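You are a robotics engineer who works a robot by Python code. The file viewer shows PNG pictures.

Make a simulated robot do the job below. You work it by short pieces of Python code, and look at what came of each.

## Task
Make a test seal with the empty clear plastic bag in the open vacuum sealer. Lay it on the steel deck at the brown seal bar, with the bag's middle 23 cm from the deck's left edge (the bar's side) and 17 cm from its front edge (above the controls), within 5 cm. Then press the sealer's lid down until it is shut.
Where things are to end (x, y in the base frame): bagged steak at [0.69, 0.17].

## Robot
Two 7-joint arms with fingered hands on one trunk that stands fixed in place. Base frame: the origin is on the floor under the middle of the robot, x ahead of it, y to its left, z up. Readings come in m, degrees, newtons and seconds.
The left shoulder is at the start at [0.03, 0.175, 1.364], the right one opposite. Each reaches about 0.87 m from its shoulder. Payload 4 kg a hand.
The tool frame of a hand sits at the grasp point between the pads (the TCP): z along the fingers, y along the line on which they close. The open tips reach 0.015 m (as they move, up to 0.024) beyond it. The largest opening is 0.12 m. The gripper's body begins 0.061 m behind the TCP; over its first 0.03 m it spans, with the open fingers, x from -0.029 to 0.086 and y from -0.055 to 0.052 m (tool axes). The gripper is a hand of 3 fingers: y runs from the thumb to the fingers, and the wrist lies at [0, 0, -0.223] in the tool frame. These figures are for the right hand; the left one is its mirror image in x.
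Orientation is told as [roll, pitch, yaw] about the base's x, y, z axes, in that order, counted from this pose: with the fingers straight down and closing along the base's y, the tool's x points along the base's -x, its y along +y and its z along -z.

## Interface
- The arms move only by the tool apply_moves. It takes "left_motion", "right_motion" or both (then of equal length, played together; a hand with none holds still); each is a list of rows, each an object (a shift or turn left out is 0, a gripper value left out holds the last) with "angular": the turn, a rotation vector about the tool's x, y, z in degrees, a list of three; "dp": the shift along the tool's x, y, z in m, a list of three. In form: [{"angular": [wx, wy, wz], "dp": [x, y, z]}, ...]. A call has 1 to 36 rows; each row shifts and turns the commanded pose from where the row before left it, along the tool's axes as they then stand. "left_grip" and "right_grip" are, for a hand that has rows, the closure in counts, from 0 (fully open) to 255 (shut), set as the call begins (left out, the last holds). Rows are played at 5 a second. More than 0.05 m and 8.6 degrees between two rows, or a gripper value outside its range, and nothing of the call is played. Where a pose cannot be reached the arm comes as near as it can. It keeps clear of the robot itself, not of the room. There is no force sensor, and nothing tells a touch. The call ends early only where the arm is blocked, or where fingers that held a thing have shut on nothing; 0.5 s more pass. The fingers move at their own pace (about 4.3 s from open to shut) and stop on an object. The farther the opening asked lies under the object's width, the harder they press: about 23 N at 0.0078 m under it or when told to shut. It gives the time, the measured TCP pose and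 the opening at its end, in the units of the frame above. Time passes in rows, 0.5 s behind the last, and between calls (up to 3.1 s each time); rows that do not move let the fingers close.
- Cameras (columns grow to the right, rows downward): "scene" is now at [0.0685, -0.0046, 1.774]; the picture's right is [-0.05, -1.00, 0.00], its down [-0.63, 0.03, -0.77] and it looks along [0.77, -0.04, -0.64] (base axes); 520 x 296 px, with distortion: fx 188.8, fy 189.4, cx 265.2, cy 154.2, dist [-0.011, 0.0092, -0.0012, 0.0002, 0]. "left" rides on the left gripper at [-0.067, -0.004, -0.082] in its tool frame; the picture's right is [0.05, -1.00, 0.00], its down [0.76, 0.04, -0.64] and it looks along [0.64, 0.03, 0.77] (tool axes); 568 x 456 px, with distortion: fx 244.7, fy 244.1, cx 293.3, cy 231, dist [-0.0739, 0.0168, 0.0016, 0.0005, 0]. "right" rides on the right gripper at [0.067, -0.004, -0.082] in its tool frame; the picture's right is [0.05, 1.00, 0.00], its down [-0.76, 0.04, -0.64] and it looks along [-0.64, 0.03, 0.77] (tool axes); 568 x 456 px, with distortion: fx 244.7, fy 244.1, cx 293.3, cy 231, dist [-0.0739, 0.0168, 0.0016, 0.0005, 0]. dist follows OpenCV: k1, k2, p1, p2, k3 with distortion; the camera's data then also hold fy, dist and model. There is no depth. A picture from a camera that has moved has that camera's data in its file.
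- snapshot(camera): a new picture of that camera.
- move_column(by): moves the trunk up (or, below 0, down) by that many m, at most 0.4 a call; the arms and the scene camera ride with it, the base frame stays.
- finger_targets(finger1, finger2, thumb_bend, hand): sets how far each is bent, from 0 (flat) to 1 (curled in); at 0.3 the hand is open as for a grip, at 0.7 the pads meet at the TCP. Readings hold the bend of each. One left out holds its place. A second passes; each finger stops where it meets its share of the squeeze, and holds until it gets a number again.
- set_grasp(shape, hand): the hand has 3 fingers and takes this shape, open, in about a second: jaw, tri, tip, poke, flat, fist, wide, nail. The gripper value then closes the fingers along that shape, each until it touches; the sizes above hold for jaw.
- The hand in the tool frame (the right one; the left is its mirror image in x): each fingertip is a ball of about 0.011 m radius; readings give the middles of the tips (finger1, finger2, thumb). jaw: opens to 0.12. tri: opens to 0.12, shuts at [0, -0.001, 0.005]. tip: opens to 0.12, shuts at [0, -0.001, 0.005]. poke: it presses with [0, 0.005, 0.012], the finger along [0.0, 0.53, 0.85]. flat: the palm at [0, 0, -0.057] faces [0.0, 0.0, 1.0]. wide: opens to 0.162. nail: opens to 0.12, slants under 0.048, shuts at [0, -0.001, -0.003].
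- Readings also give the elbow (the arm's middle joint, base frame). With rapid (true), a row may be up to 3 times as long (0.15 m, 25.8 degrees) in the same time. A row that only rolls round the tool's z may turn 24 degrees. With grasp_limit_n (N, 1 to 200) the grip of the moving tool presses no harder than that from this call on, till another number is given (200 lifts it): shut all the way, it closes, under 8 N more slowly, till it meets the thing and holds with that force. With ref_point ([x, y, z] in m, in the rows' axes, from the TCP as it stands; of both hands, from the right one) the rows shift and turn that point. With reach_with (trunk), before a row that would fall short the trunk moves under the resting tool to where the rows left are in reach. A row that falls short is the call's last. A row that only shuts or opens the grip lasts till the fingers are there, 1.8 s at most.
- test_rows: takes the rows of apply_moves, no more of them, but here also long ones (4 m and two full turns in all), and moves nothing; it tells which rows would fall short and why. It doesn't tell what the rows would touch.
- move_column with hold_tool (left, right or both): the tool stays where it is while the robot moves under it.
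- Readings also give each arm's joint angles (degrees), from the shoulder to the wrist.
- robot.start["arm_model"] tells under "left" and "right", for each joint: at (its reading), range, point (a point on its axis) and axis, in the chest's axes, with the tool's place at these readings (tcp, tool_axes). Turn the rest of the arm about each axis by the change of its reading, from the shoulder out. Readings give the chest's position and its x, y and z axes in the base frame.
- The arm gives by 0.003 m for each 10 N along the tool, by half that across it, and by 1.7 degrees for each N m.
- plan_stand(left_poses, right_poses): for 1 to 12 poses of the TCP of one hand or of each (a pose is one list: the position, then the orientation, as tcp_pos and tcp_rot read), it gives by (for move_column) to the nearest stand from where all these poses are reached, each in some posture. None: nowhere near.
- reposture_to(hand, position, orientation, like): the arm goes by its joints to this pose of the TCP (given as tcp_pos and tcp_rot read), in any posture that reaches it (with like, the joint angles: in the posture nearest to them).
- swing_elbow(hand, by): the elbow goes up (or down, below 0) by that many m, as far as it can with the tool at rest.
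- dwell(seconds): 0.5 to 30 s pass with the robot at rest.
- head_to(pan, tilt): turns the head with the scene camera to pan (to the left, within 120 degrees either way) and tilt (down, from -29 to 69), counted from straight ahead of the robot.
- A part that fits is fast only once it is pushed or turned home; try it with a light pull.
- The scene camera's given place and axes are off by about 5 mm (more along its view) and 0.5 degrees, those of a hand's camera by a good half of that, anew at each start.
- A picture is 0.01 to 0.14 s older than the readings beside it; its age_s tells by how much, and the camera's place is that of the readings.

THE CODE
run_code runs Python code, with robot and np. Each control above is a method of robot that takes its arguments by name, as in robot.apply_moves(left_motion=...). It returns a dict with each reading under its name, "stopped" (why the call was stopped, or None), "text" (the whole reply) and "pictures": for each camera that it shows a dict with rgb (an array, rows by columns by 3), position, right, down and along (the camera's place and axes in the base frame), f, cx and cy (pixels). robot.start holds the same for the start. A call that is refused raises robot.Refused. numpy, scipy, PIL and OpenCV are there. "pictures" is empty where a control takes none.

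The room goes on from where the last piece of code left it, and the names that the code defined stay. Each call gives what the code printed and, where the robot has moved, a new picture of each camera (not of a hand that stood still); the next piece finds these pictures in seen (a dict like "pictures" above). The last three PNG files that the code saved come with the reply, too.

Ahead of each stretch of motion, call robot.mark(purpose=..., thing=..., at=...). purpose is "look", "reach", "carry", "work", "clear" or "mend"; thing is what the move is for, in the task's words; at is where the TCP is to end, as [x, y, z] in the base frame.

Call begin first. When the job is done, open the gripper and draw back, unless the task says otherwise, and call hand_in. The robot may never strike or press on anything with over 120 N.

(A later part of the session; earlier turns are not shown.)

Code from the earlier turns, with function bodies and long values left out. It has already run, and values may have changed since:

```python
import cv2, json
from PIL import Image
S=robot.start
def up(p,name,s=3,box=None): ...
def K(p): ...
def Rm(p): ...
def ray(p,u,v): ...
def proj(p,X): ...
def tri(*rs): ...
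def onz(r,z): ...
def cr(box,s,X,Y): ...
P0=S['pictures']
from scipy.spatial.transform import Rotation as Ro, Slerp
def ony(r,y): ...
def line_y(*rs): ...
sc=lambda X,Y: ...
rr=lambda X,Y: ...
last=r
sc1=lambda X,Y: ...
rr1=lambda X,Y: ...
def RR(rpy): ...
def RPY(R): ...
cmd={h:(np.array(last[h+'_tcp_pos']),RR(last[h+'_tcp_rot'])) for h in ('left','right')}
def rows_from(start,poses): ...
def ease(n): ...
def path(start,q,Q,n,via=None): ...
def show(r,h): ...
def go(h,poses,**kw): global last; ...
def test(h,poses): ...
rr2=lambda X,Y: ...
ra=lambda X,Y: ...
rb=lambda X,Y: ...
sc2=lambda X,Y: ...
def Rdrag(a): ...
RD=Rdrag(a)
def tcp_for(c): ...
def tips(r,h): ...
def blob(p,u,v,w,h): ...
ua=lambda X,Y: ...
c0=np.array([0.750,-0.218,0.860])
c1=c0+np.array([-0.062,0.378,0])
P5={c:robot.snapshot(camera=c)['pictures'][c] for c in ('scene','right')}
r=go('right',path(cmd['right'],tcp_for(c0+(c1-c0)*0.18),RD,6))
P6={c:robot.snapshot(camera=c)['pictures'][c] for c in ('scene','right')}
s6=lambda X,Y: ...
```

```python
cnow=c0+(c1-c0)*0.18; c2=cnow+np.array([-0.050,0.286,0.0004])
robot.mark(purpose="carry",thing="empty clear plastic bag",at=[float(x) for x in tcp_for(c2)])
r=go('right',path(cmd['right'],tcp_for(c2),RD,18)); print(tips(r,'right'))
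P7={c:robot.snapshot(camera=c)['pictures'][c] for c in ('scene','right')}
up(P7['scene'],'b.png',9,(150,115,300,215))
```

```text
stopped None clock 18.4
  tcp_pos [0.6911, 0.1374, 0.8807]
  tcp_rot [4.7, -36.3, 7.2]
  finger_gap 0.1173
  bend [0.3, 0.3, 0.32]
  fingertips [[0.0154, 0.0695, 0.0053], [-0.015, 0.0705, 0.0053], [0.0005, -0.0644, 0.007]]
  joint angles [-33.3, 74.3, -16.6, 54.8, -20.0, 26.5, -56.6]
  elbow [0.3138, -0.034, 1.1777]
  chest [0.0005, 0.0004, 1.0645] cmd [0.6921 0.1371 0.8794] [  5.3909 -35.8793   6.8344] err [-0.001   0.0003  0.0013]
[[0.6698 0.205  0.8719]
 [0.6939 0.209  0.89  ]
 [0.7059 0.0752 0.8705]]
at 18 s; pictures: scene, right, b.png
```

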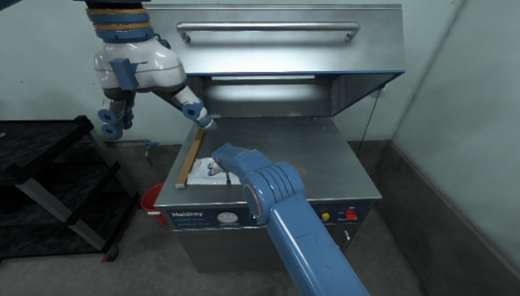

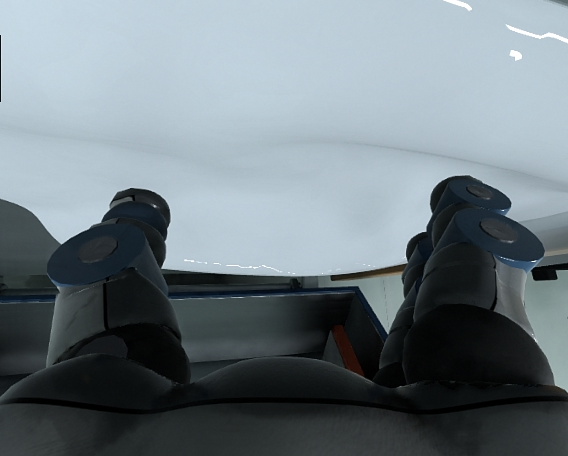

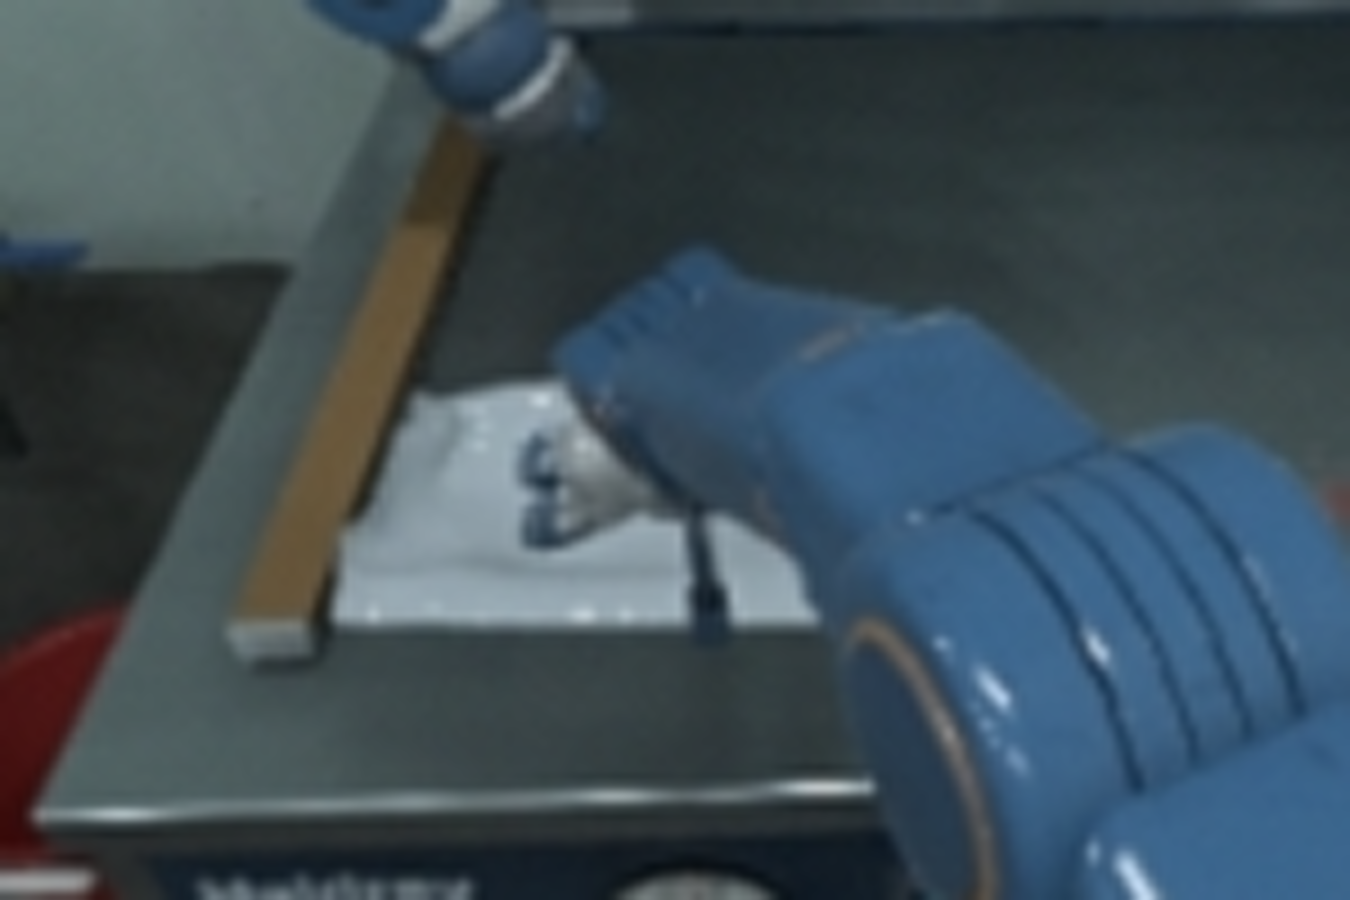

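```python
p,R=cmd['right']
D=[(p+np.array([0,0,dz]),R) for dz in (0.006,0.016,0.03,0.048)]
tgt=np.array([0.53,-0.08,1.10]);Q=RR([0,-48,0]);sl=Slerp([0,1],Ro.from_matrix([R,Q]));p1=D[-1][0];via=p1+np.array([-0.05,-0.03,0.08])
w=np.array([1,1.1,1.1,1.1,1,1,1,0.95,0.9,0.6,0.3]);
for t in np.clip(np.cumsum(w)/w.sum(),0,1): D.append(((1-t)**2*p1+2*t*(1-t)*via+t*t*tgt,sl(t).as_matrix()))
print([round(float(np.linalg.norm(x['dp'])),3) for x in rows_from(cmd['right'],D)])
robot.mark(purpose="clear",thing="empty clear plastic bag",at=[0.53,-0.08,1.10])
r=go('right',D)
P8={c:robot.snapshot(camera=c)['pictures'][c] for c in ('scene','right')}
up(P8['scene'],'a.png',9,(150,115,300,215)); up(P8['right'],'b.png',2.5)
```

```text
[0.006, 0.01, 0.014, 0.018, 0.021, 0.025, 0.028, 0.031, 0.031, 0.034, 0.037, 0.038, 0.039, 0.027, 0.014]
stopped None clock 21.8
  tcp_pos [0.5284, -0.0799, 1.0987]
  tcp_rot [0.4, -47.8, -0.2]
  finger_gap 0.1193
  bend [0.3, 0.3, 0.27]
  fingertips [[0.0154, 0.0695, 0.0053], [-0.015, 0.0705, 0.0053], [-0.0002, -0.0718, 0.0032]]
  joint angles [-78.1, 25.4, -65.2, 118.0, -39.8, 12.0, -38.6]
  elbow [0.0959, -0.1381, 1.3918]
  chest [0.0007, 0.0003, 1.0644] cmd [ 0.53 -0.08  1.1 ] [ -0. -48.  -0.] err [-0.0016  0.0001 -0.0013]
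at 22 s; pictures: scene, right, a.png, b.png
```

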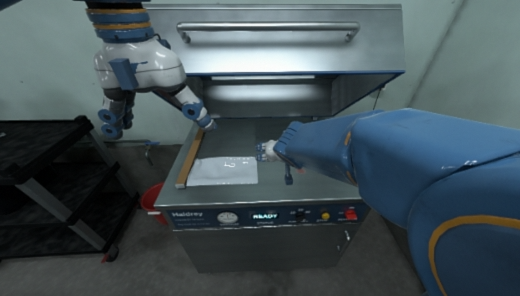

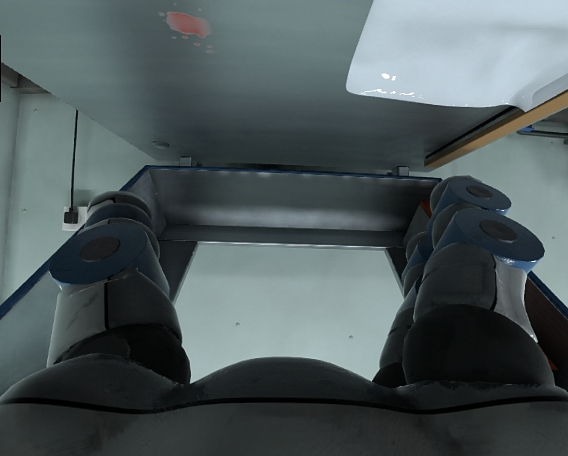

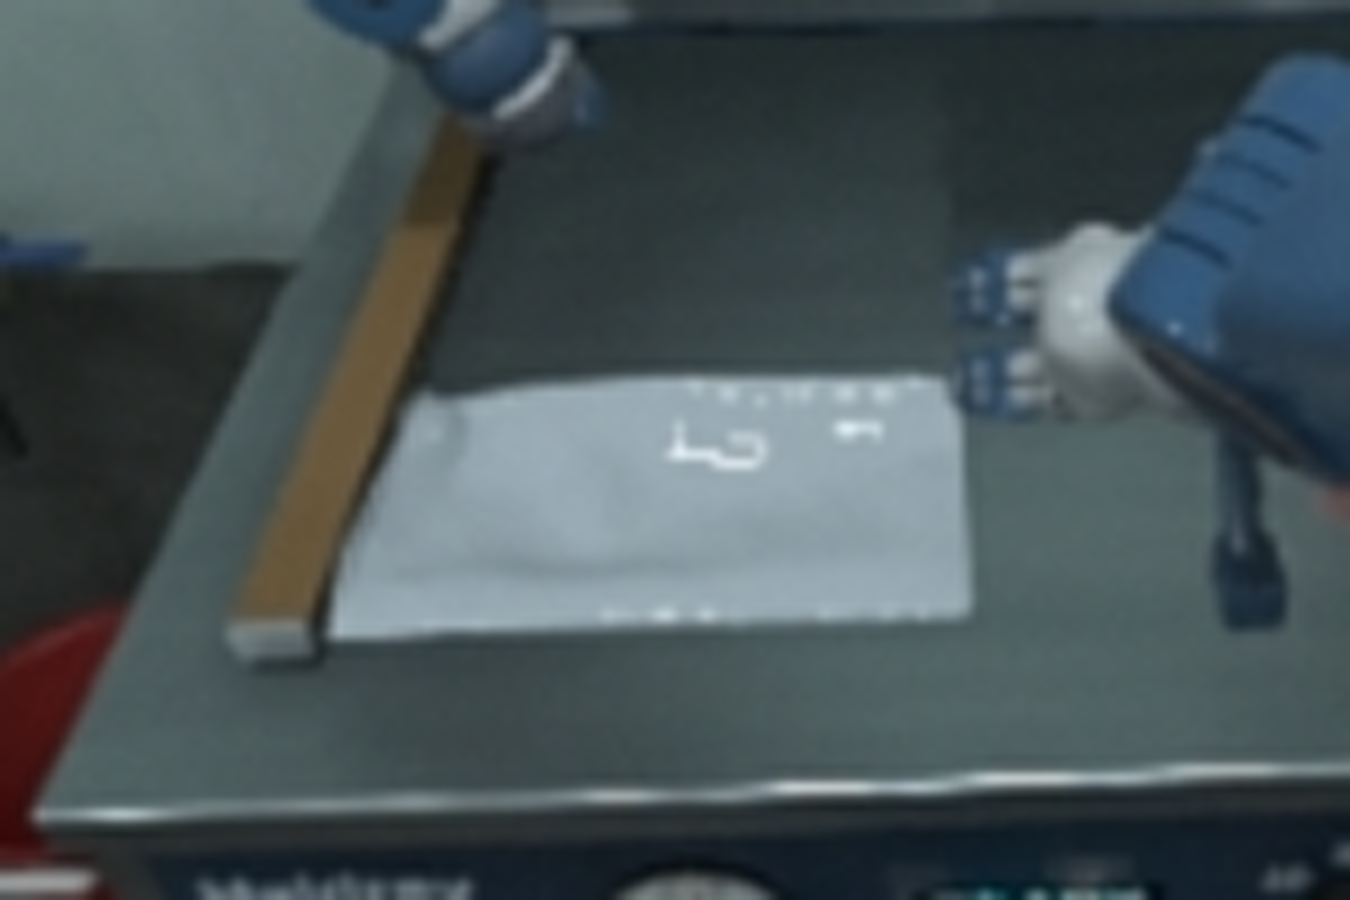

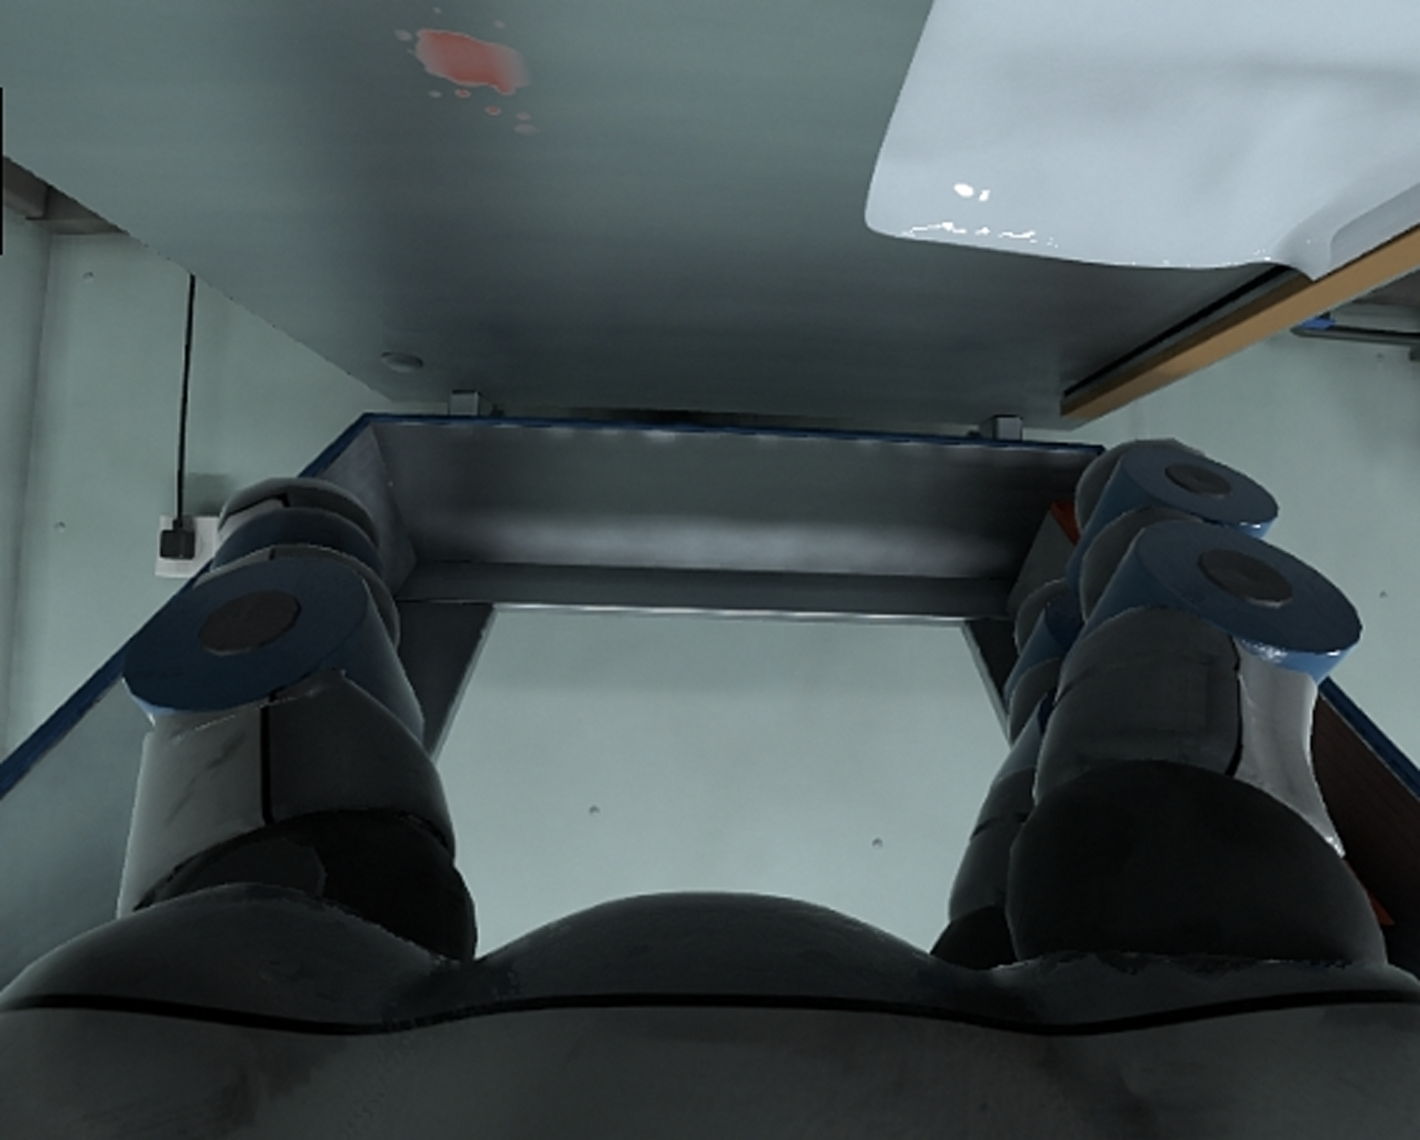

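```python
s8=lambda X,Y: ray(P8['scene'],*cr((150,115),9,X,Y)); r8=lambda X,Y: ray(P8['right'],*cr((0,0),2.5,X,Y))
cs=np.array([onz(s8(*a_),0.872) for a_ in [(328,638),(973,615),(960,375),(413,395)]]);print(cs,cs.mean(0))
dFL=onz(s8(33,818),0.86);print('deck FL',dFL,'from left',dFL[1]-cs.mean(0)[1],'from front',cs.mean(0)[0]-dFL[0])
print('bag BR',tri(s8(960,375),r8(863,232)),'BL',tri(s8(413,395),r8(1313,281)))
print('lid back R',tri(rr1(336,689),sc2(868,580),r8(364,413)))
print('hinge block foot',tri(rr1(423,680),rr2(338,592),r8(464,391)),onz(r8(464,391),0.86),onz(r8(1008,415),0.86))
print('port',tri(rr1(392,631),rr2(274,558),r8(402,362)))
for y in (-0.475,-0.48,-0.485):
    a_=ony(r8(364,413),y);b_=ony(r8(0,768),y);c_=ony(sc2(1225,360),y);d_=ony(sc2(868,580),y)
    print(y,a_,b_,np.degrees(np.arctan2(b_[2]-a_[2],a_[0]-b_[0])),'|',d_,c_,np.degrees(np.arctan2(c_[2]-d_[2],d_[0]-c_[0])),np.linalg.norm(c_-d_))
im=P8['right']['rgb'][130:200,120:260][::-1,::-1].astype(float)
Image.fromarray(cv2.resize(np.clip(im*1.8,0,255).astype(np.uint8),None,fx=10,fy=10,interpolation=cv2.INTER_CUBIC)).save('a.png')
```

```text
[[ 0.6117  0.2994  0.872 ]
 [ 0.6107 -0.001   0.872 ]
 [ 0.7865  0.0024  0.872 ]
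 [ 0.785   0.2999  0.872 ]] [0.6985 0.1502 0.872 ]
deck FL [0.5261 0.4048 0.86  ] from left 0.25455617236180067 from front 0.17236167895343746
bag BR (array([0.7897, 0.0035, 0.8673]), [0.001824872286919502, 0.0018248722869195723]) BL (array([0.7654, 0.2922, 0.8871]), [0.0010244582700726906, 0.0010244582700729384])
lid back R (array([ 1.1105, -0.4854,  0.9064]), [0.0036584681411161724, 0.0034455191636412735, 0.004992994535353841])
hinge block foot (array([ 1.1484, -0.389 ,  0.8637]), [0.0029311077552523755, 0.0013192313659598472, 0.0029089142626538816]) [ 1.1512 -0.392   0.86  ] [1.1474 0.2775 0.86  ]
port (array([ 1.046 , -0.415 ,  0.8657]), [0.000828188948387681, 0.000492304012555468, 0.00038367230920974656])
-0.475 [ 1.0857 -0.475   0.9096] [ 0.7539 -0.475   1.2105] 42.2039075083412 | [ 1.0877 -0.475   0.9226] [ 0.6669 -0.475   1.2977] 41.71770470757841 0.5637086271115365
-0.48 [ 1.0942 -0.48    0.9071] [ 0.7581 -0.48    1.2119] 42.2039075083412 | [ 1.0985 -0.48    0.9167] [ 0.6733 -0.48    1.2958] 41.717704707578434 0.569702976612935
-0.485 [ 1.1026 -0.485   0.9046] [ 0.7623 -0.485   1.2132] 42.20390750834122 | [ 1.1093 -0.485   0.9108] [ 0.6796 -0.485   1.294 ] 41.71770470757841 0.5756973261143338
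at 22 s; pictures: a.png
```

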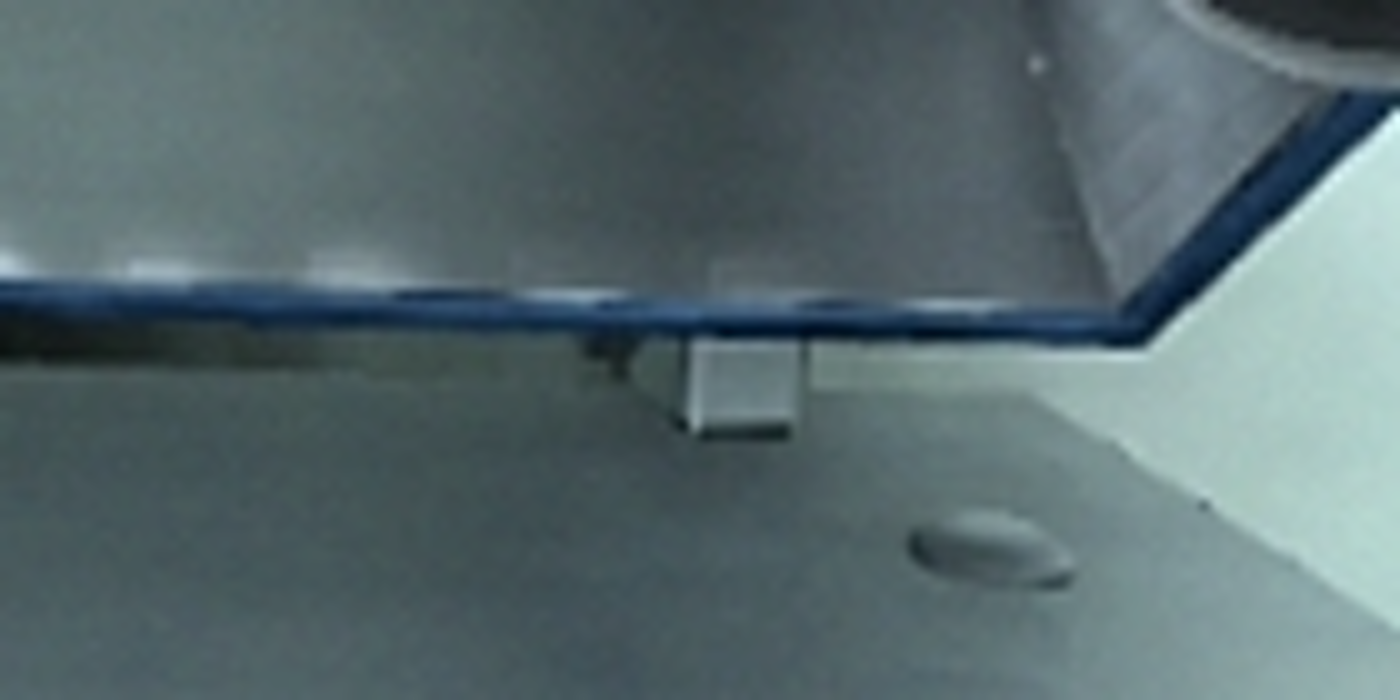

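```python
H=np.array([1.17,0.895]); hb=np.array([0.70,1.415]); yb=-0.10
def bar(th):
    d=hb-H;R_=np.linalg.norm(d);a=np.arctan2(d[1],-d[0])-np.radians(th); return np.array([H[0]-R_*np.cos(a),yb,H[1]+R_*np.sin(a)])
def Rlid(phi): return RR([0,-(90-phi),0])@Ro.from_euler('z',6.3,degrees=True).as_matrix()
print(np.array([[0.0154,0.0695,0.0053],[-0.015,0.0705,0.0053],[0,-0.0718,0.0032]])@Rlid(0).T)
def lidpose(th,phi,gap=0,dz=0.022):
    R0=RR([0,-(90-phi),0]); return (bar(th)+dz*R0[:,2]-(0.031+gap)*R0[:,0],Rlid(phi))
for phi in (0,5,10):
    pre=lidpose(0,phi,0.018,-0.07)
    E=path(cmd['right'],pre[0],pre[1],12,via=[0.54,-0.09,1.38])
    F=[lidpose(0,phi,0.016,-0.02),lidpose(0,phi,0.014),lidpose(0,phi,0)]
    G=[lidpose(t,phi+(10-phi)*t/42) for t in np.linspace(0,42,16)[1:]]
    print(phi,F[1][0],G[-1][0]);test('right',E+F+G)
```

```text
[[ 0.0053  0.0708 -0.0077]
 [ 0.0053  0.0684  0.0226]
 [ 0.0032 -0.0714 -0.0079]]
0 [ 0.722 -0.1    1.46 ] [ 0.4998 -0.1     0.9937]
every row is in reach
right fingertips at the last pose, as now bent (base frame): [[0.503, -0.029, 0.985], [0.508, -0.032, 1.015], [0.501, -0.171, 0.985]]
5 [ 0.7258 -0.1     1.4579] [ 0.4998 -0.1     0.9937]
every row is in reach
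right fingertips at the last pose, as now bent (base frame): [[0.503, -0.028, 0.985], [0.508, -0.032, 1.014], [0.501, -0.171, 0.985]]
10 [ 0.7295 -0.1     1.4555] [ 0.4998 -0.1     0.9937]
right hand would fall short: row 14 (row 14: the arm is stretched; short by 0.006 m and 0.0 degrees; another posture of the arm reaches the last pose; with reach_with the robot looks for a place from which the rows are in reach)
right fingertips at the last pose, as now bent (base frame): [[0.503, -0.029, 0.985], [0.508, -0.032, 1.014], [0.501, -0.171, 0.985]]
at 22 s; pictures: scene
```

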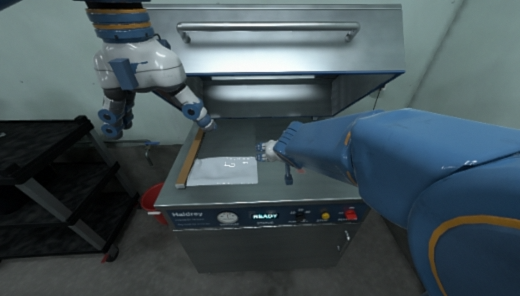

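```python
pre=lidpose(0,0,0.016,-0.065)
E=path(cmd['right'],pre[0],pre[1],14,via=[0.565,-0.09,1.33])
print([round(float(np.linalg.norm(x['dp'])),3) for x in rows_from(cmd['right'],E)])
robot.mark(purpose="reach",thing="sealer's lid",at=[float(x) for x in lidpose(0,0)[0]])
r=go('right',E)
P9={c:robot.snapshot(camera=c)['pictures'][c] for c in ('scene','right')}
up(P9['right'],'b.png',2.5)
print(proj(P9['right'],[[0.70,y,1.415] for y in (-0.25,-0.15,-0.1,-0.05,0.05)])*2.5)
```

```text
[0.013, 0.025, 0.037, 0.036, 0.034, 0.033, 0.032, 0.031, 0.03, 0.029, 0.028, 0.026, 0.017, 0.008]
stopped None clock 25.1
  tcp_pos [0.6339, -0.0996, 1.461]
  tcp_rot [89.6, -83.6, -89.5]
  finger_gap 0.1192
  bend [0.3, 0.3, 0.27]
  fingertips [[0.0154, 0.0695, 0.0053], [-0.015, 0.0705, 0.0053], [-0.0002, -0.0718, 0.0032]]
  joint angles [-71.3, 26.9, -66.6, 73.7, -39.5, 10.3, -39.9]
  elbow [0.1141, -0.1387, 1.3848]
  chest [0.0007, 0.0004, 1.0645] cmd [ 0.635 -0.1    1.462] [ 90.  -83.7 -90. ] err [-0.0011  0.0004 -0.001 ]
[[  81.0712  276.4296]
 [ 488.9499  232.8156]
 [ 717.4927  214.6106]
 [ 952.8559  203.1092]
 [1412.2487  191.1825]]
at 25 s; pictures: scene, right, b.png
```

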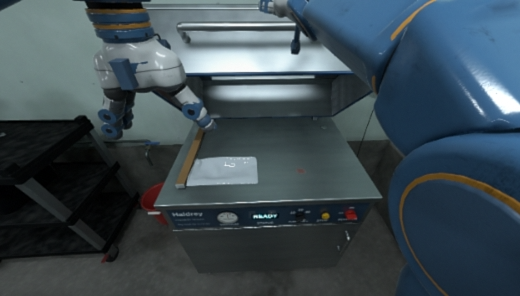

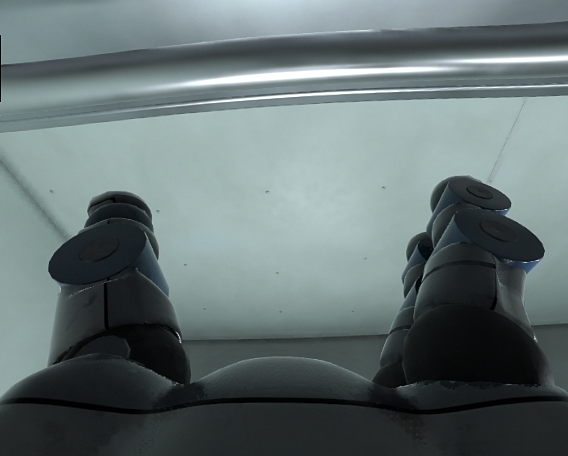

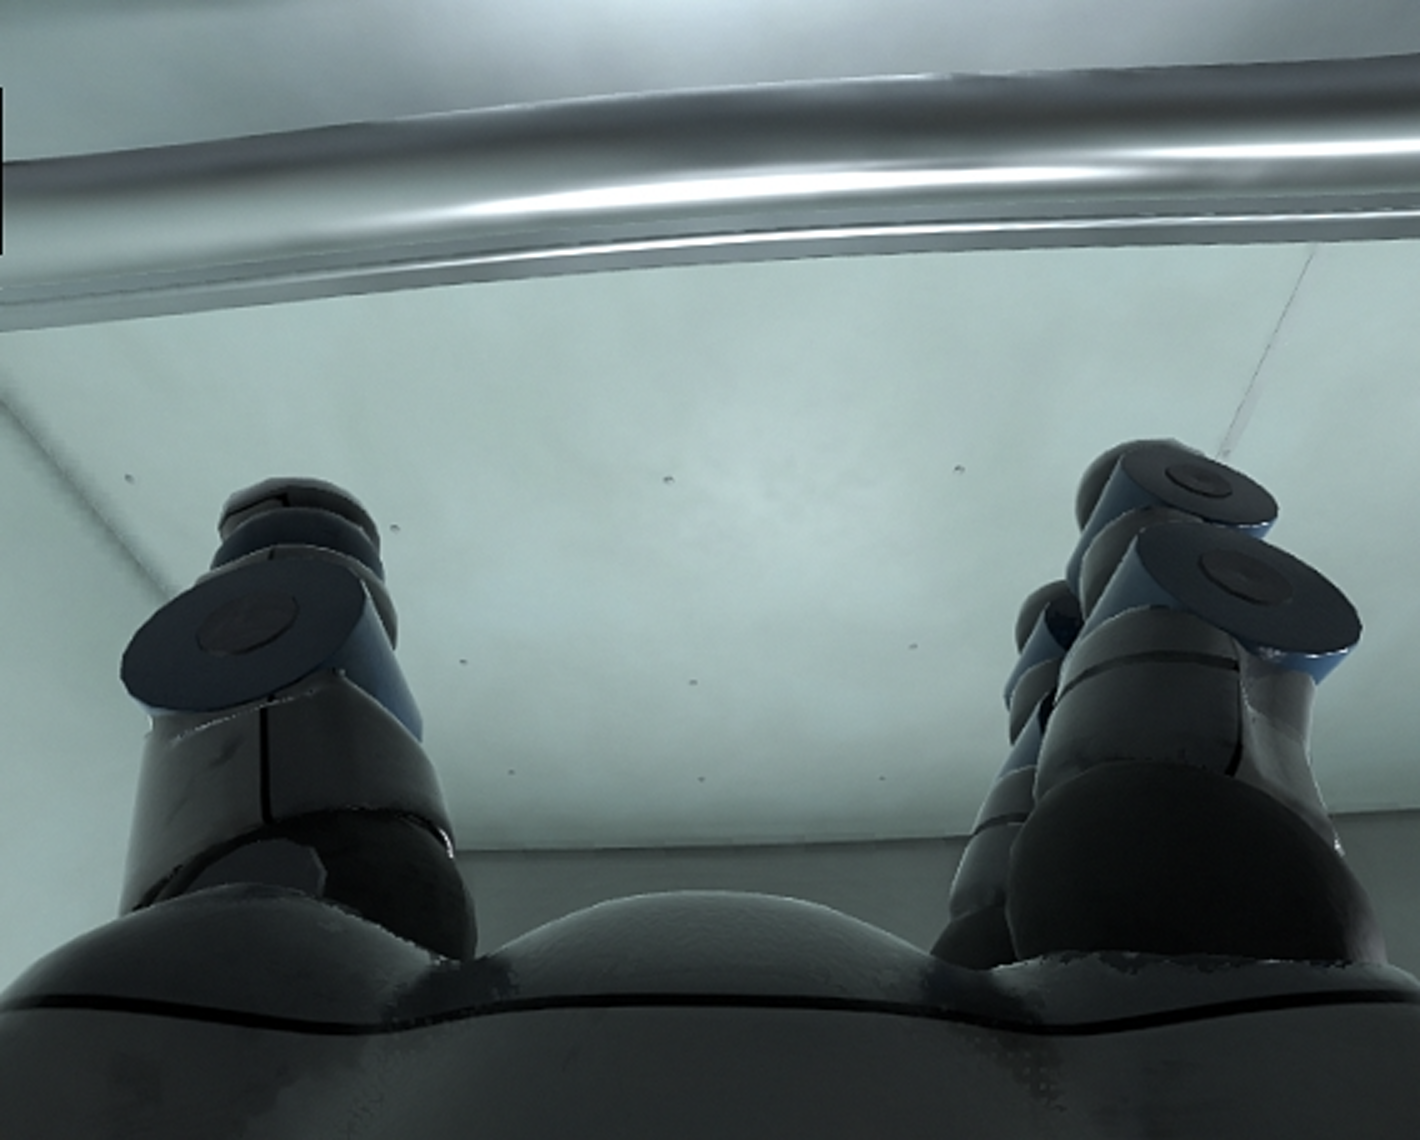

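```python
r9=lambda X,Y: ray(P9['right'],*cr((0,0),2.5,X,Y))
a_,b_=r9(717,84),r9(717,221); m=(a_[0],(a_[1]+b_[1])/np.linalg.norm(a_[1]+b_[1]))
for nm,rs in [('all',(sc(800,202),rr(500,725),sc1(800,107),m,m,m)),('hand',(rr(500,725),m)),('sc0',(sc(800,202),m)),('sc1',(sc1(800,107),m))]:
    X=line_y(*rs);print(nm,X,'dia',np.linalg.norm(X-m[0][[0,2]])*np.arccos(a_[1]@b_[1]))
print('lid top edge',line_y(rr(500,853),r9(717,238)),line_y(sc(800,104),r9(717,238)))
print('post foot',ony(sc2(940,195),-0.30),ony(sc2(135,203),0.20),'bar ends',ony(sc2(982,131),-0.30),ony(sc2(100,135),0.20))
print(tips(last,'right'),proj(P9['scene'],tips(last,'right')))
up(P9['scene'],'a.png',12,(230,0,330,60)); up(P0['right'],'b.png',10,(225,265,345,345))
```

```text
all [0.7138 1.4068] dia 0.02638935402700538
hand [0.7109 1.4047] dia 0.025876961100714125
sc0 [0.7204 1.4054] dia 0.027440069306959324
sc1 [0.7641 1.4086] dia 0.03460453910941241
lid top edge [0.8137 1.4398] [0.8225 1.4414]
post foot [ 0.7434 -0.3     1.3775] [0.7434 0.2    1.3772] bar ends [ 0.7075 -0.3     1.4141] [0.7084 0.2    1.4149]
[[ 0.6391 -0.0288  1.4534]
 [ 0.6391 -0.0312  1.4838]
 [ 0.6372 -0.171   1.4532]] [[262.8987   9.7566]
 [263.8354  -6.8991]
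 [321.3085   9.7273]]
at 25 s; pictures: a.png, b.png
```

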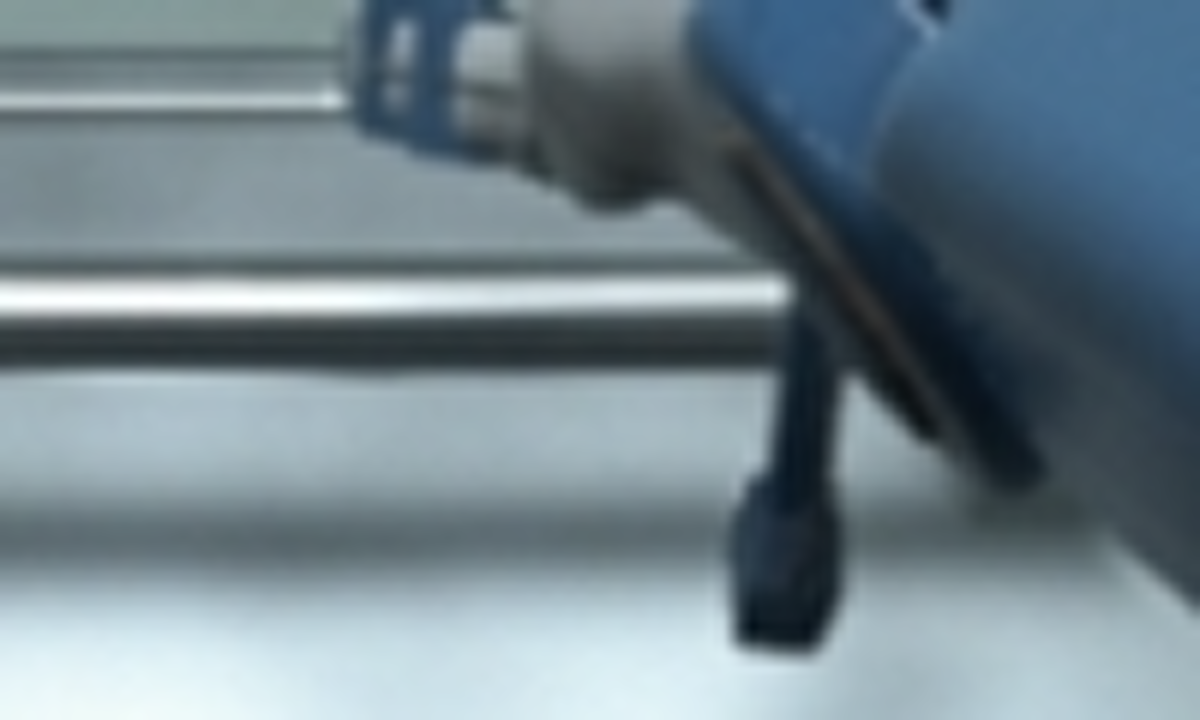

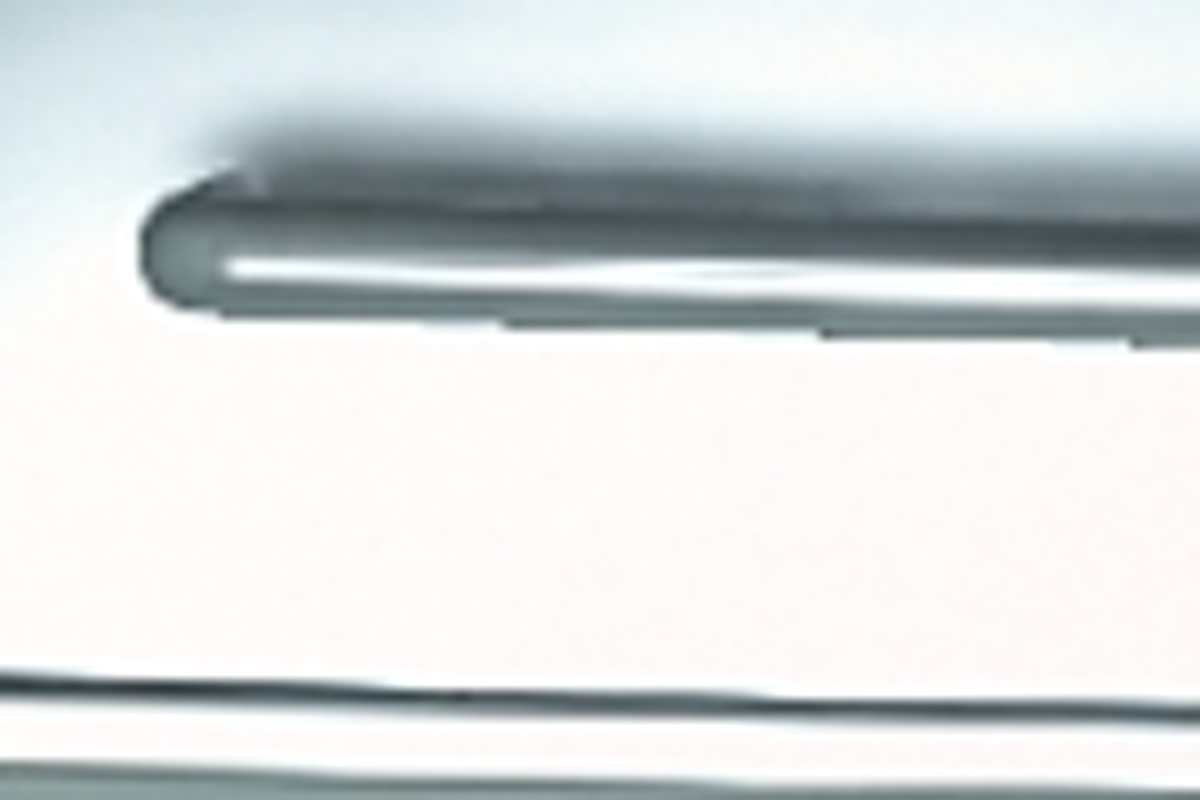

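```python
hb=np.array([0.712,1.406])
def lp(t): return lidpose(t,5*min(t,42)/42,0.001,0.025-0.006*min(t,42)/42)
F=[lidpose(0,0,0.024,-0.062),lidpose(0,0,0.022,-0.035),lidpose(0,0,0.019,-0.008),lidpose(0,0,0.015,0.012),lidpose(0,0,0.009,0.023),lidpose(0,0,0.002,0.025)]
G=[lp(t) for t in (0.5,1.4,2.7,4.3,6,7.7,9.4,11,12)]
robot.mark(purpose="work",thing="sealer's lid",at=[float(x) for x in lp(42)[0]])
r=go('right',F+G)
print('rot err',Ro.from_matrix(RR(r['right_tcp_rot'])@cmd['right'][1].T).as_rotvec(degrees=True))
P10={c:robot.snapshot(camera=c)['pictures'][c] for c in ('scene','right')}
print(proj(P10['right'],bar(12)),proj(P10['scene'],bar(12)+[0,0.2,0]))
```

```text
stopped None clock 28.5
  tcp_pos [0.6326, -0.0981, 1.3402]
  tcp_rot [80.3, -84.1, -80.0]
  finger_gap 0.1197
  bend [0.3, 0.3, 0.28]
  fingertips [[0.0132, 0.0711, 0.0052], [-0.015, 0.0705, 0.0053], [-0.0002, -0.0718, 0.0032]]
  joint angles [-78.9, 42.0, -87.0, 96.4, -25.3, -14.3, -37.6]
  elbow [0.1103, -0.0593, 1.3686]
  chest [-0.0023, 0.0007, 1.0638] cmd [ 0.6398 -0.1     1.331 ] [ 77.1963 -83.5407 -77.2749] err [-0.0072  0.0019  0.0092]
rot err [-0.4823 -0.4377  0.3606]
[[277.9638 154.3335]] [[218.2192  79.646 ]]
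at 28 s; pictures: scene, right, left
```

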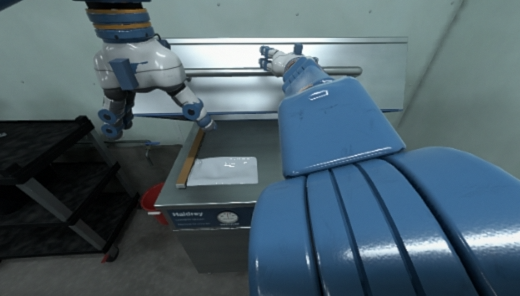

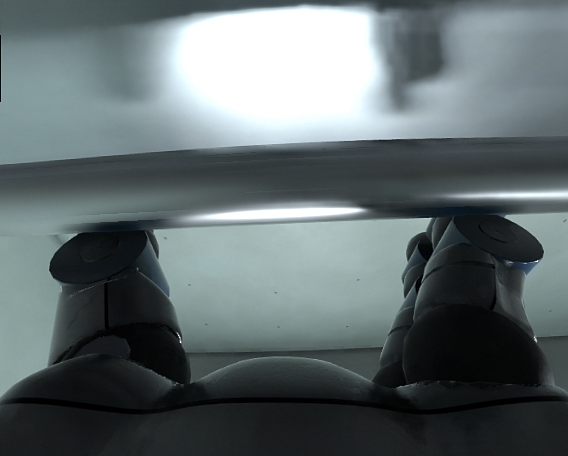

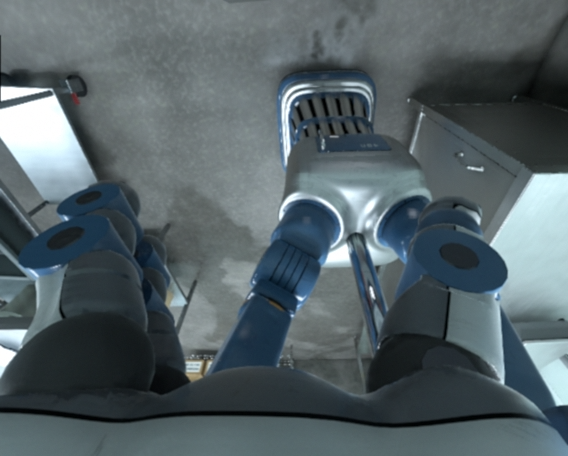

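```python
def barfrom(p,u,v1,v2,dia=0.026):
    a_,b_=ray(p,u,v1),ray(p,u,v2); d1=a_[1][[0,2]];d2=b_[1][[0,2]];d1/=np.linalg.norm(d1);d2/=np.linalg.norm(d2)
    m=(d1+d2)/np.linalg.norm(d1+d2); return a_[0][[0,2]]+m*dia/2/np.sin(np.arccos(d1@d2)/2)
for dia in (0.024,0.026,0.028):
    b0=barfrom(P9['right'],286.5,33.3,88.1,dia);b1=barfrom(P10['right'],284,144,221,dia)
    print(dia,b0,b1,np.linalg.norm(b0-H),np.linalg.norm(b1-H),np.degrees(np.arctan2((b1-H)[1],-(b1-H)[0])),'rel tcp',b1-np.array(last['right_tcp_pos'])[[0,2]])
print(tips(last,'right'))
print(last['chest axes'],last['head pan, tilt'],P10['scene']['position'],P9['scene']['position'])
print(ony(ray(P10['scene'],358,71),-0.30),ony(ray(P10['scene'],404,111),-0.483))
up(P10['right'],'b.png',2.5);up(P10['scene'],'a.png',4,(120,20,430,200))
```

```text
0.024 [0.6999 1.4039] [0.6208 1.3112] 0.6928575930898119 0.6891536111739781 37.15694131393881 rel tcp [-0.0118 -0.029 ]
0.026 [0.7121 1.4048] [0.6266 1.3143] 0.6852777470618135 0.686399861902798 37.65528461626954 rel tcp [-0.006  -0.0259]
0.028 [0.7243 1.4057] [0.6324 1.3174] 0.6778352783067654 0.6836984551360609 38.15760424739267 rel tcp [-0.0002 -0.0228]
[[ 0.6373 -0.026   1.3342]
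 [ 0.6379 -0.0294  1.3622]
 [ 0.6361 -0.1695  1.3331]]
[[1.0, 0.0001, 0.0024], [-0.0001, 1.0, -0.0004], [-0.0024, 0.0004, 1.0]] [-3.0, 39.4] [ 0.0647 -0.0041  1.4743] [ 0.0684 -0.0047  1.4741]
[ 0.62   -0.3     1.3159] [ 0.6018 -0.483   1.1955]
at 28 s; pictures: b.png, a.png
```

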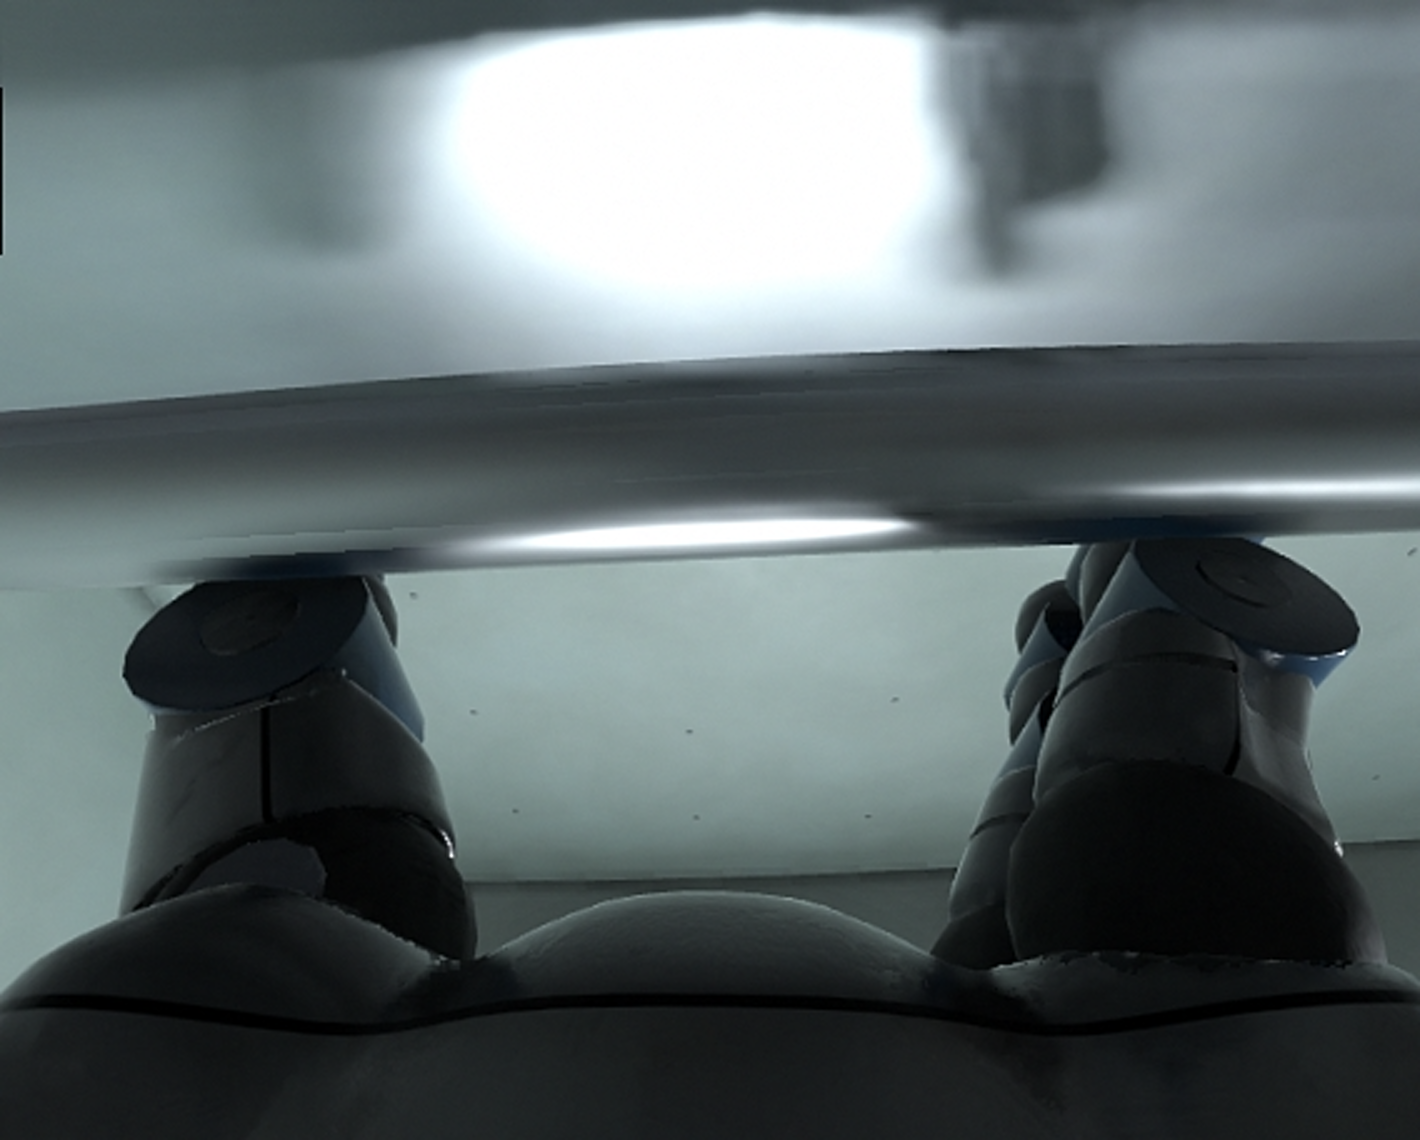

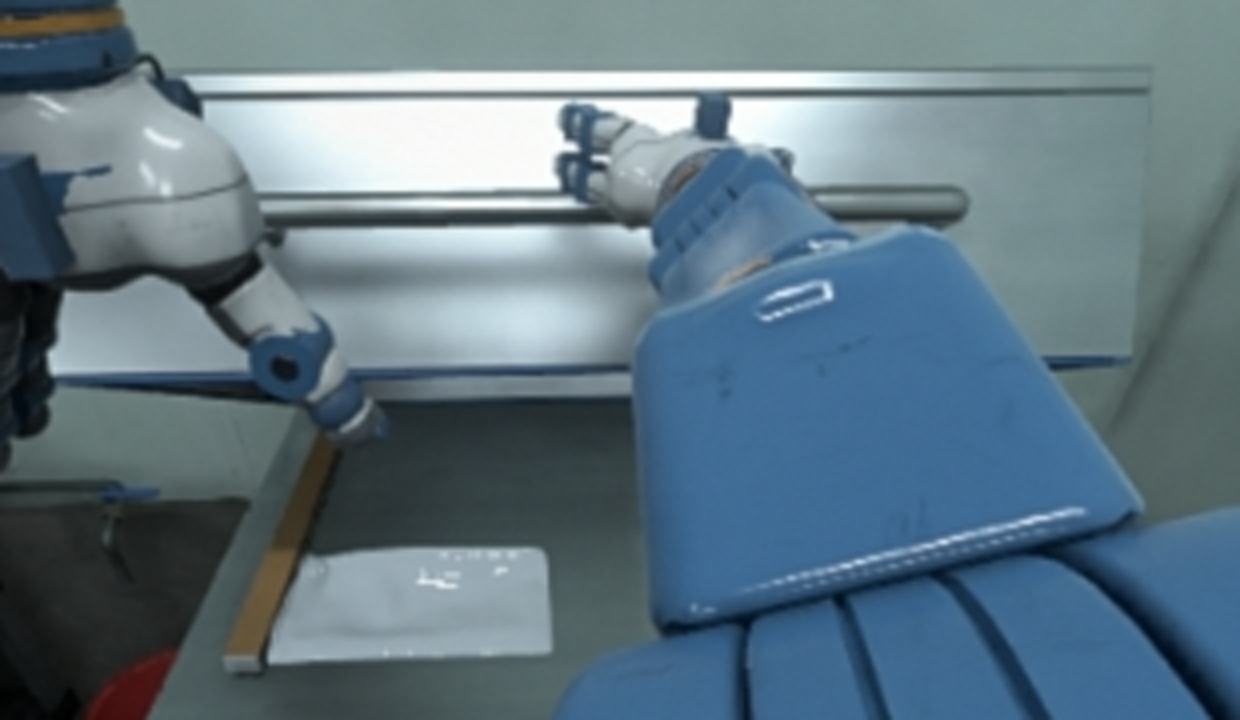

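```python
AM=S['arm_model']['right']
def fk(q):
    R=np.eye(3);t=np.zeros(3);ps=[];ax=[]
    for i in range(7):
        p=np.array(AM['point'][i]);a=np.array(AM['axis'][i]);ps.append(R@p+t);ax.append(R@a)
        Ri=Ro.from_rotvec(a*np.radians(q[i]-AM['at'][i])).as_matrix(); t=t+R@(p-Ri@p);R=R@Ri
    c=np.array([0,0,1.0645]); return R@np.array(AM['tcp'])+t+c,R@np.array(AM['tool_axes']).T,np.array(ps)+c,np.array(ax)
def sim(q,poses,every=3):
    q=np.array(q,float)
    for k,(p,R) in enumerate(poses):
        for it in range(30):
            x,Q,ps,ax=fk(q);e=np.r_[p-x,Ro.from_matrix(R@Q.T).as_rotvec()]
            J=np.r_[np.cross(ax,x-ps).T,ax.T];q+=0.3*np.degrees(J.T@np.linalg.solve(J@J.T+1e-5*np.eye(6),e))
        if k%every==every-1: print(p,np.round(q),fk(q)[2][3])
    return q
sim([-71.3,26.9,-66.6,73.7,-39.5,10.3,-39.9],F+G,5)
def lp2(t):
    s=min(1,(t-10.6)/31.4); return (bar(t)+np.array([0.0143+0.006*s,0,0.018]),Rlid(1.43+4*s))
print(lp2(10.6)[0],cmd['right'][0])
G2=[lp2(t) for t in np.linspace(10.6,42,19)[1:]]
sim(last['right_joint angles'],G2); test('right',G2)
```

```text
[ 0.735 -0.1    1.446] [-37.  39. -35.  44. -28.  17. -55.] [ 0.2277 -0.1419  1.3325]
[ 0.6996 -0.1     1.402 ] [-57.  36. -61.  70. -31.   2. -42.] [ 0.1709 -0.115   1.3622]
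[ 0.6398 -0.1     1.331 ] [-78.  42. -86.  97. -23. -15. -39.] [ 0.1124 -0.0579  1.3672]
[ 0.6401 -0.1     1.331 ] [ 0.6398 -0.1     1.331 ]
[ 0.6053 -0.1     1.2797] [-84.  48. -93. 111. -19. -24. -38.] [ 0.0911 -0.0236  1.3569]
[ 0.5752 -0.1     1.2252] [-86.  54. -94. 122. -13. -33. -39.] [0.0819 0.0048 1.3422]
[ 0.5503 -0.1     1.1682] [-86.  59. -91. 132.  -8. -43. -39.] [0.0859 0.0313 1.3222]
[ 0.5307 -0.1     1.109 ] [-83.  65. -85. 138.  -1. -52. -38.] [0.103  0.0569 1.2947]
[ 0.5165 -0.1     1.0482] [-78.  72. -76. 142.   7. -61. -37.] [0.1299 0.0805 1.2563]
[ 0.508  -0.1     0.9863] [-73.  81. -67. 143.  16. -68. -35.] [0.159  0.0989 1.2072]
every row is in reach
right fingertips at the last pose, as now bent (base frame): [[0.512, -0.028, 0.979], [0.514, -0.032, 1.008], [0.51, -0.172, 0.978]]
at 28 s; pictures: scene
```

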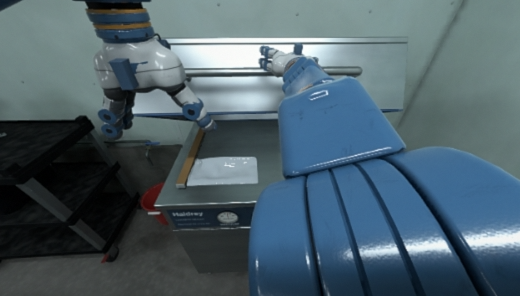

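```python
q0=np.array(last['right_joint angles'],float)
for up_ in (0.15,0.22):
    print('trunk',up_);d=np.array([0,0,up_])
    q=sim(q0,[(cmd['right'][0]-d*s,cmd['right'][1]) for s in np.linspace(0,1,10)],10); sim(q,[(p-d,R) for p,R in G2],6)
q=q0.copy();k=0
for i in range(330):
    x,Q,ps,ax=fk(q);J=np.r_[np.cross(ax,x-ps).T,ax.T];n=np.linalg.svd(J)[2][-1];n*=np.sign(n[0])
    e=np.r_[cmd['right'][0]-x,Ro.from_matrix(cmd['right'][1]@Q.T).as_rotvec()];q+=n+np.degrees(np.linalg.pinv(J)@e)
    if i in (25,50,120,220,260): print('swing',np.round(q),fk(q)[2][3]);sim(q,G2,9)
```

```text
trunk 0.15
[ 0.6398 -0.1     1.181 ] [-71.  62. -84. 113.  -7. -39. -37.] [0.158  0.0226 1.3025]
[ 0.5752 -0.1     1.0752] [-73.  71. -78. 131.   5. -55. -37.] [0.1572 0.0666 1.2582]
[ 0.5307 -0.1     0.959 ] [-68.  85. -64. 137.  21. -70. -35.] [0.1849 0.0998 1.1762]
[ 0.508  -0.1     0.8363] [-61. 101. -49. 130.  36. -77. -35.] [0.2104 0.1066 1.0748]
trunk 0.22
[ 0.6398 -0.1     1.111 ] [-67.  70. -80. 117.   1. -47. -37.] [0.1862 0.0465 1.2609]
[ 0.5752 -0.1     1.0052] [-67.  81. -70. 130.  14. -63. -36.] [0.1898 0.084  1.2037]
[ 0.5307 -0.1     0.889 ] [-63.  95. -56. 131.  30. -74. -35.] [0.2077 0.1041 1.1144]
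[ 0.508  -0.1     0.7663] [-56. 110. -45. 119.  43. -78. -38.] [0.2203 0.096  1.0174]
swing [-77.  38. -82.  97.  -9. -13. -57.] [ 0.1111 -0.0782  1.3746]
[ 0.5503 -0.1     1.1682] [-85.  48. -85. 132.   1. -42. -56.] [ 0.0855 -0.0188  1.3554]
[ 0.508  -0.1     0.9863] [-67.  70. -60. 143.  17. -72. -47.] [0.1811 0.0575 1.2519]
swing [-76.  34. -77.  97.   6. -13. -76.] [ 0.1111 -0.0986  1.3803]
[ 0.5503 -0.1     1.1682] [-83.  38. -77. 132.   9. -43. -73.] [ 0.0904 -0.0729  1.3776]
[ 0.508  -0.1     0.9863] [-61.  62. -53. 143.  18. -75. -58.] [0.2001 0.015  1.2813]
swing [ -63.   22.  -51.   97.   41.  -20. -126.] [ 0.1203 -0.1703  1.3869]
[ 0.5503 -0.1     1.1682] [ -60.   18.  -44.  132.   23.  -50. -105.] [ 0.1156 -0.1891  1.3879]
[ 0.508  -0.1     0.9863] [-44.  48. -35. 143.  17. -81. -78.] [ 0.2353 -0.0823  1.312 ]
swing [  -6.   16.   21.   97.   52.  -35. -156.] [ 0.1525 -0.2574  1.365 ]
[ 0.5503 -0.1     1.1682] [  -0.   14.   22.  132.   28.  -57. -124.] [ 0.145  -0.2695  1.3644]
[ 0.508  -0.1     0.9863] [   3.   42.   15.  143.   11.  -90. -113.] [ 0.2777 -0.256   1.2744]
swing [  17.   22.   51.   97.   51.  -42. -165.] [ 0.1747 -0.2918  1.3428]
[ 0.5503 -0.1     1.1682] [  26.   21.   52.  132.   29.  -62. -135.] [ 0.1656 -0.3113  1.3385]
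[ 0.508  -0.1     0.9863] [  23.   49.   36.  143.    6.  -93. -130.] [ 0.2855 -0.3241  1.2206]
at 28 s; pictures: none, as the robot has not moved
```

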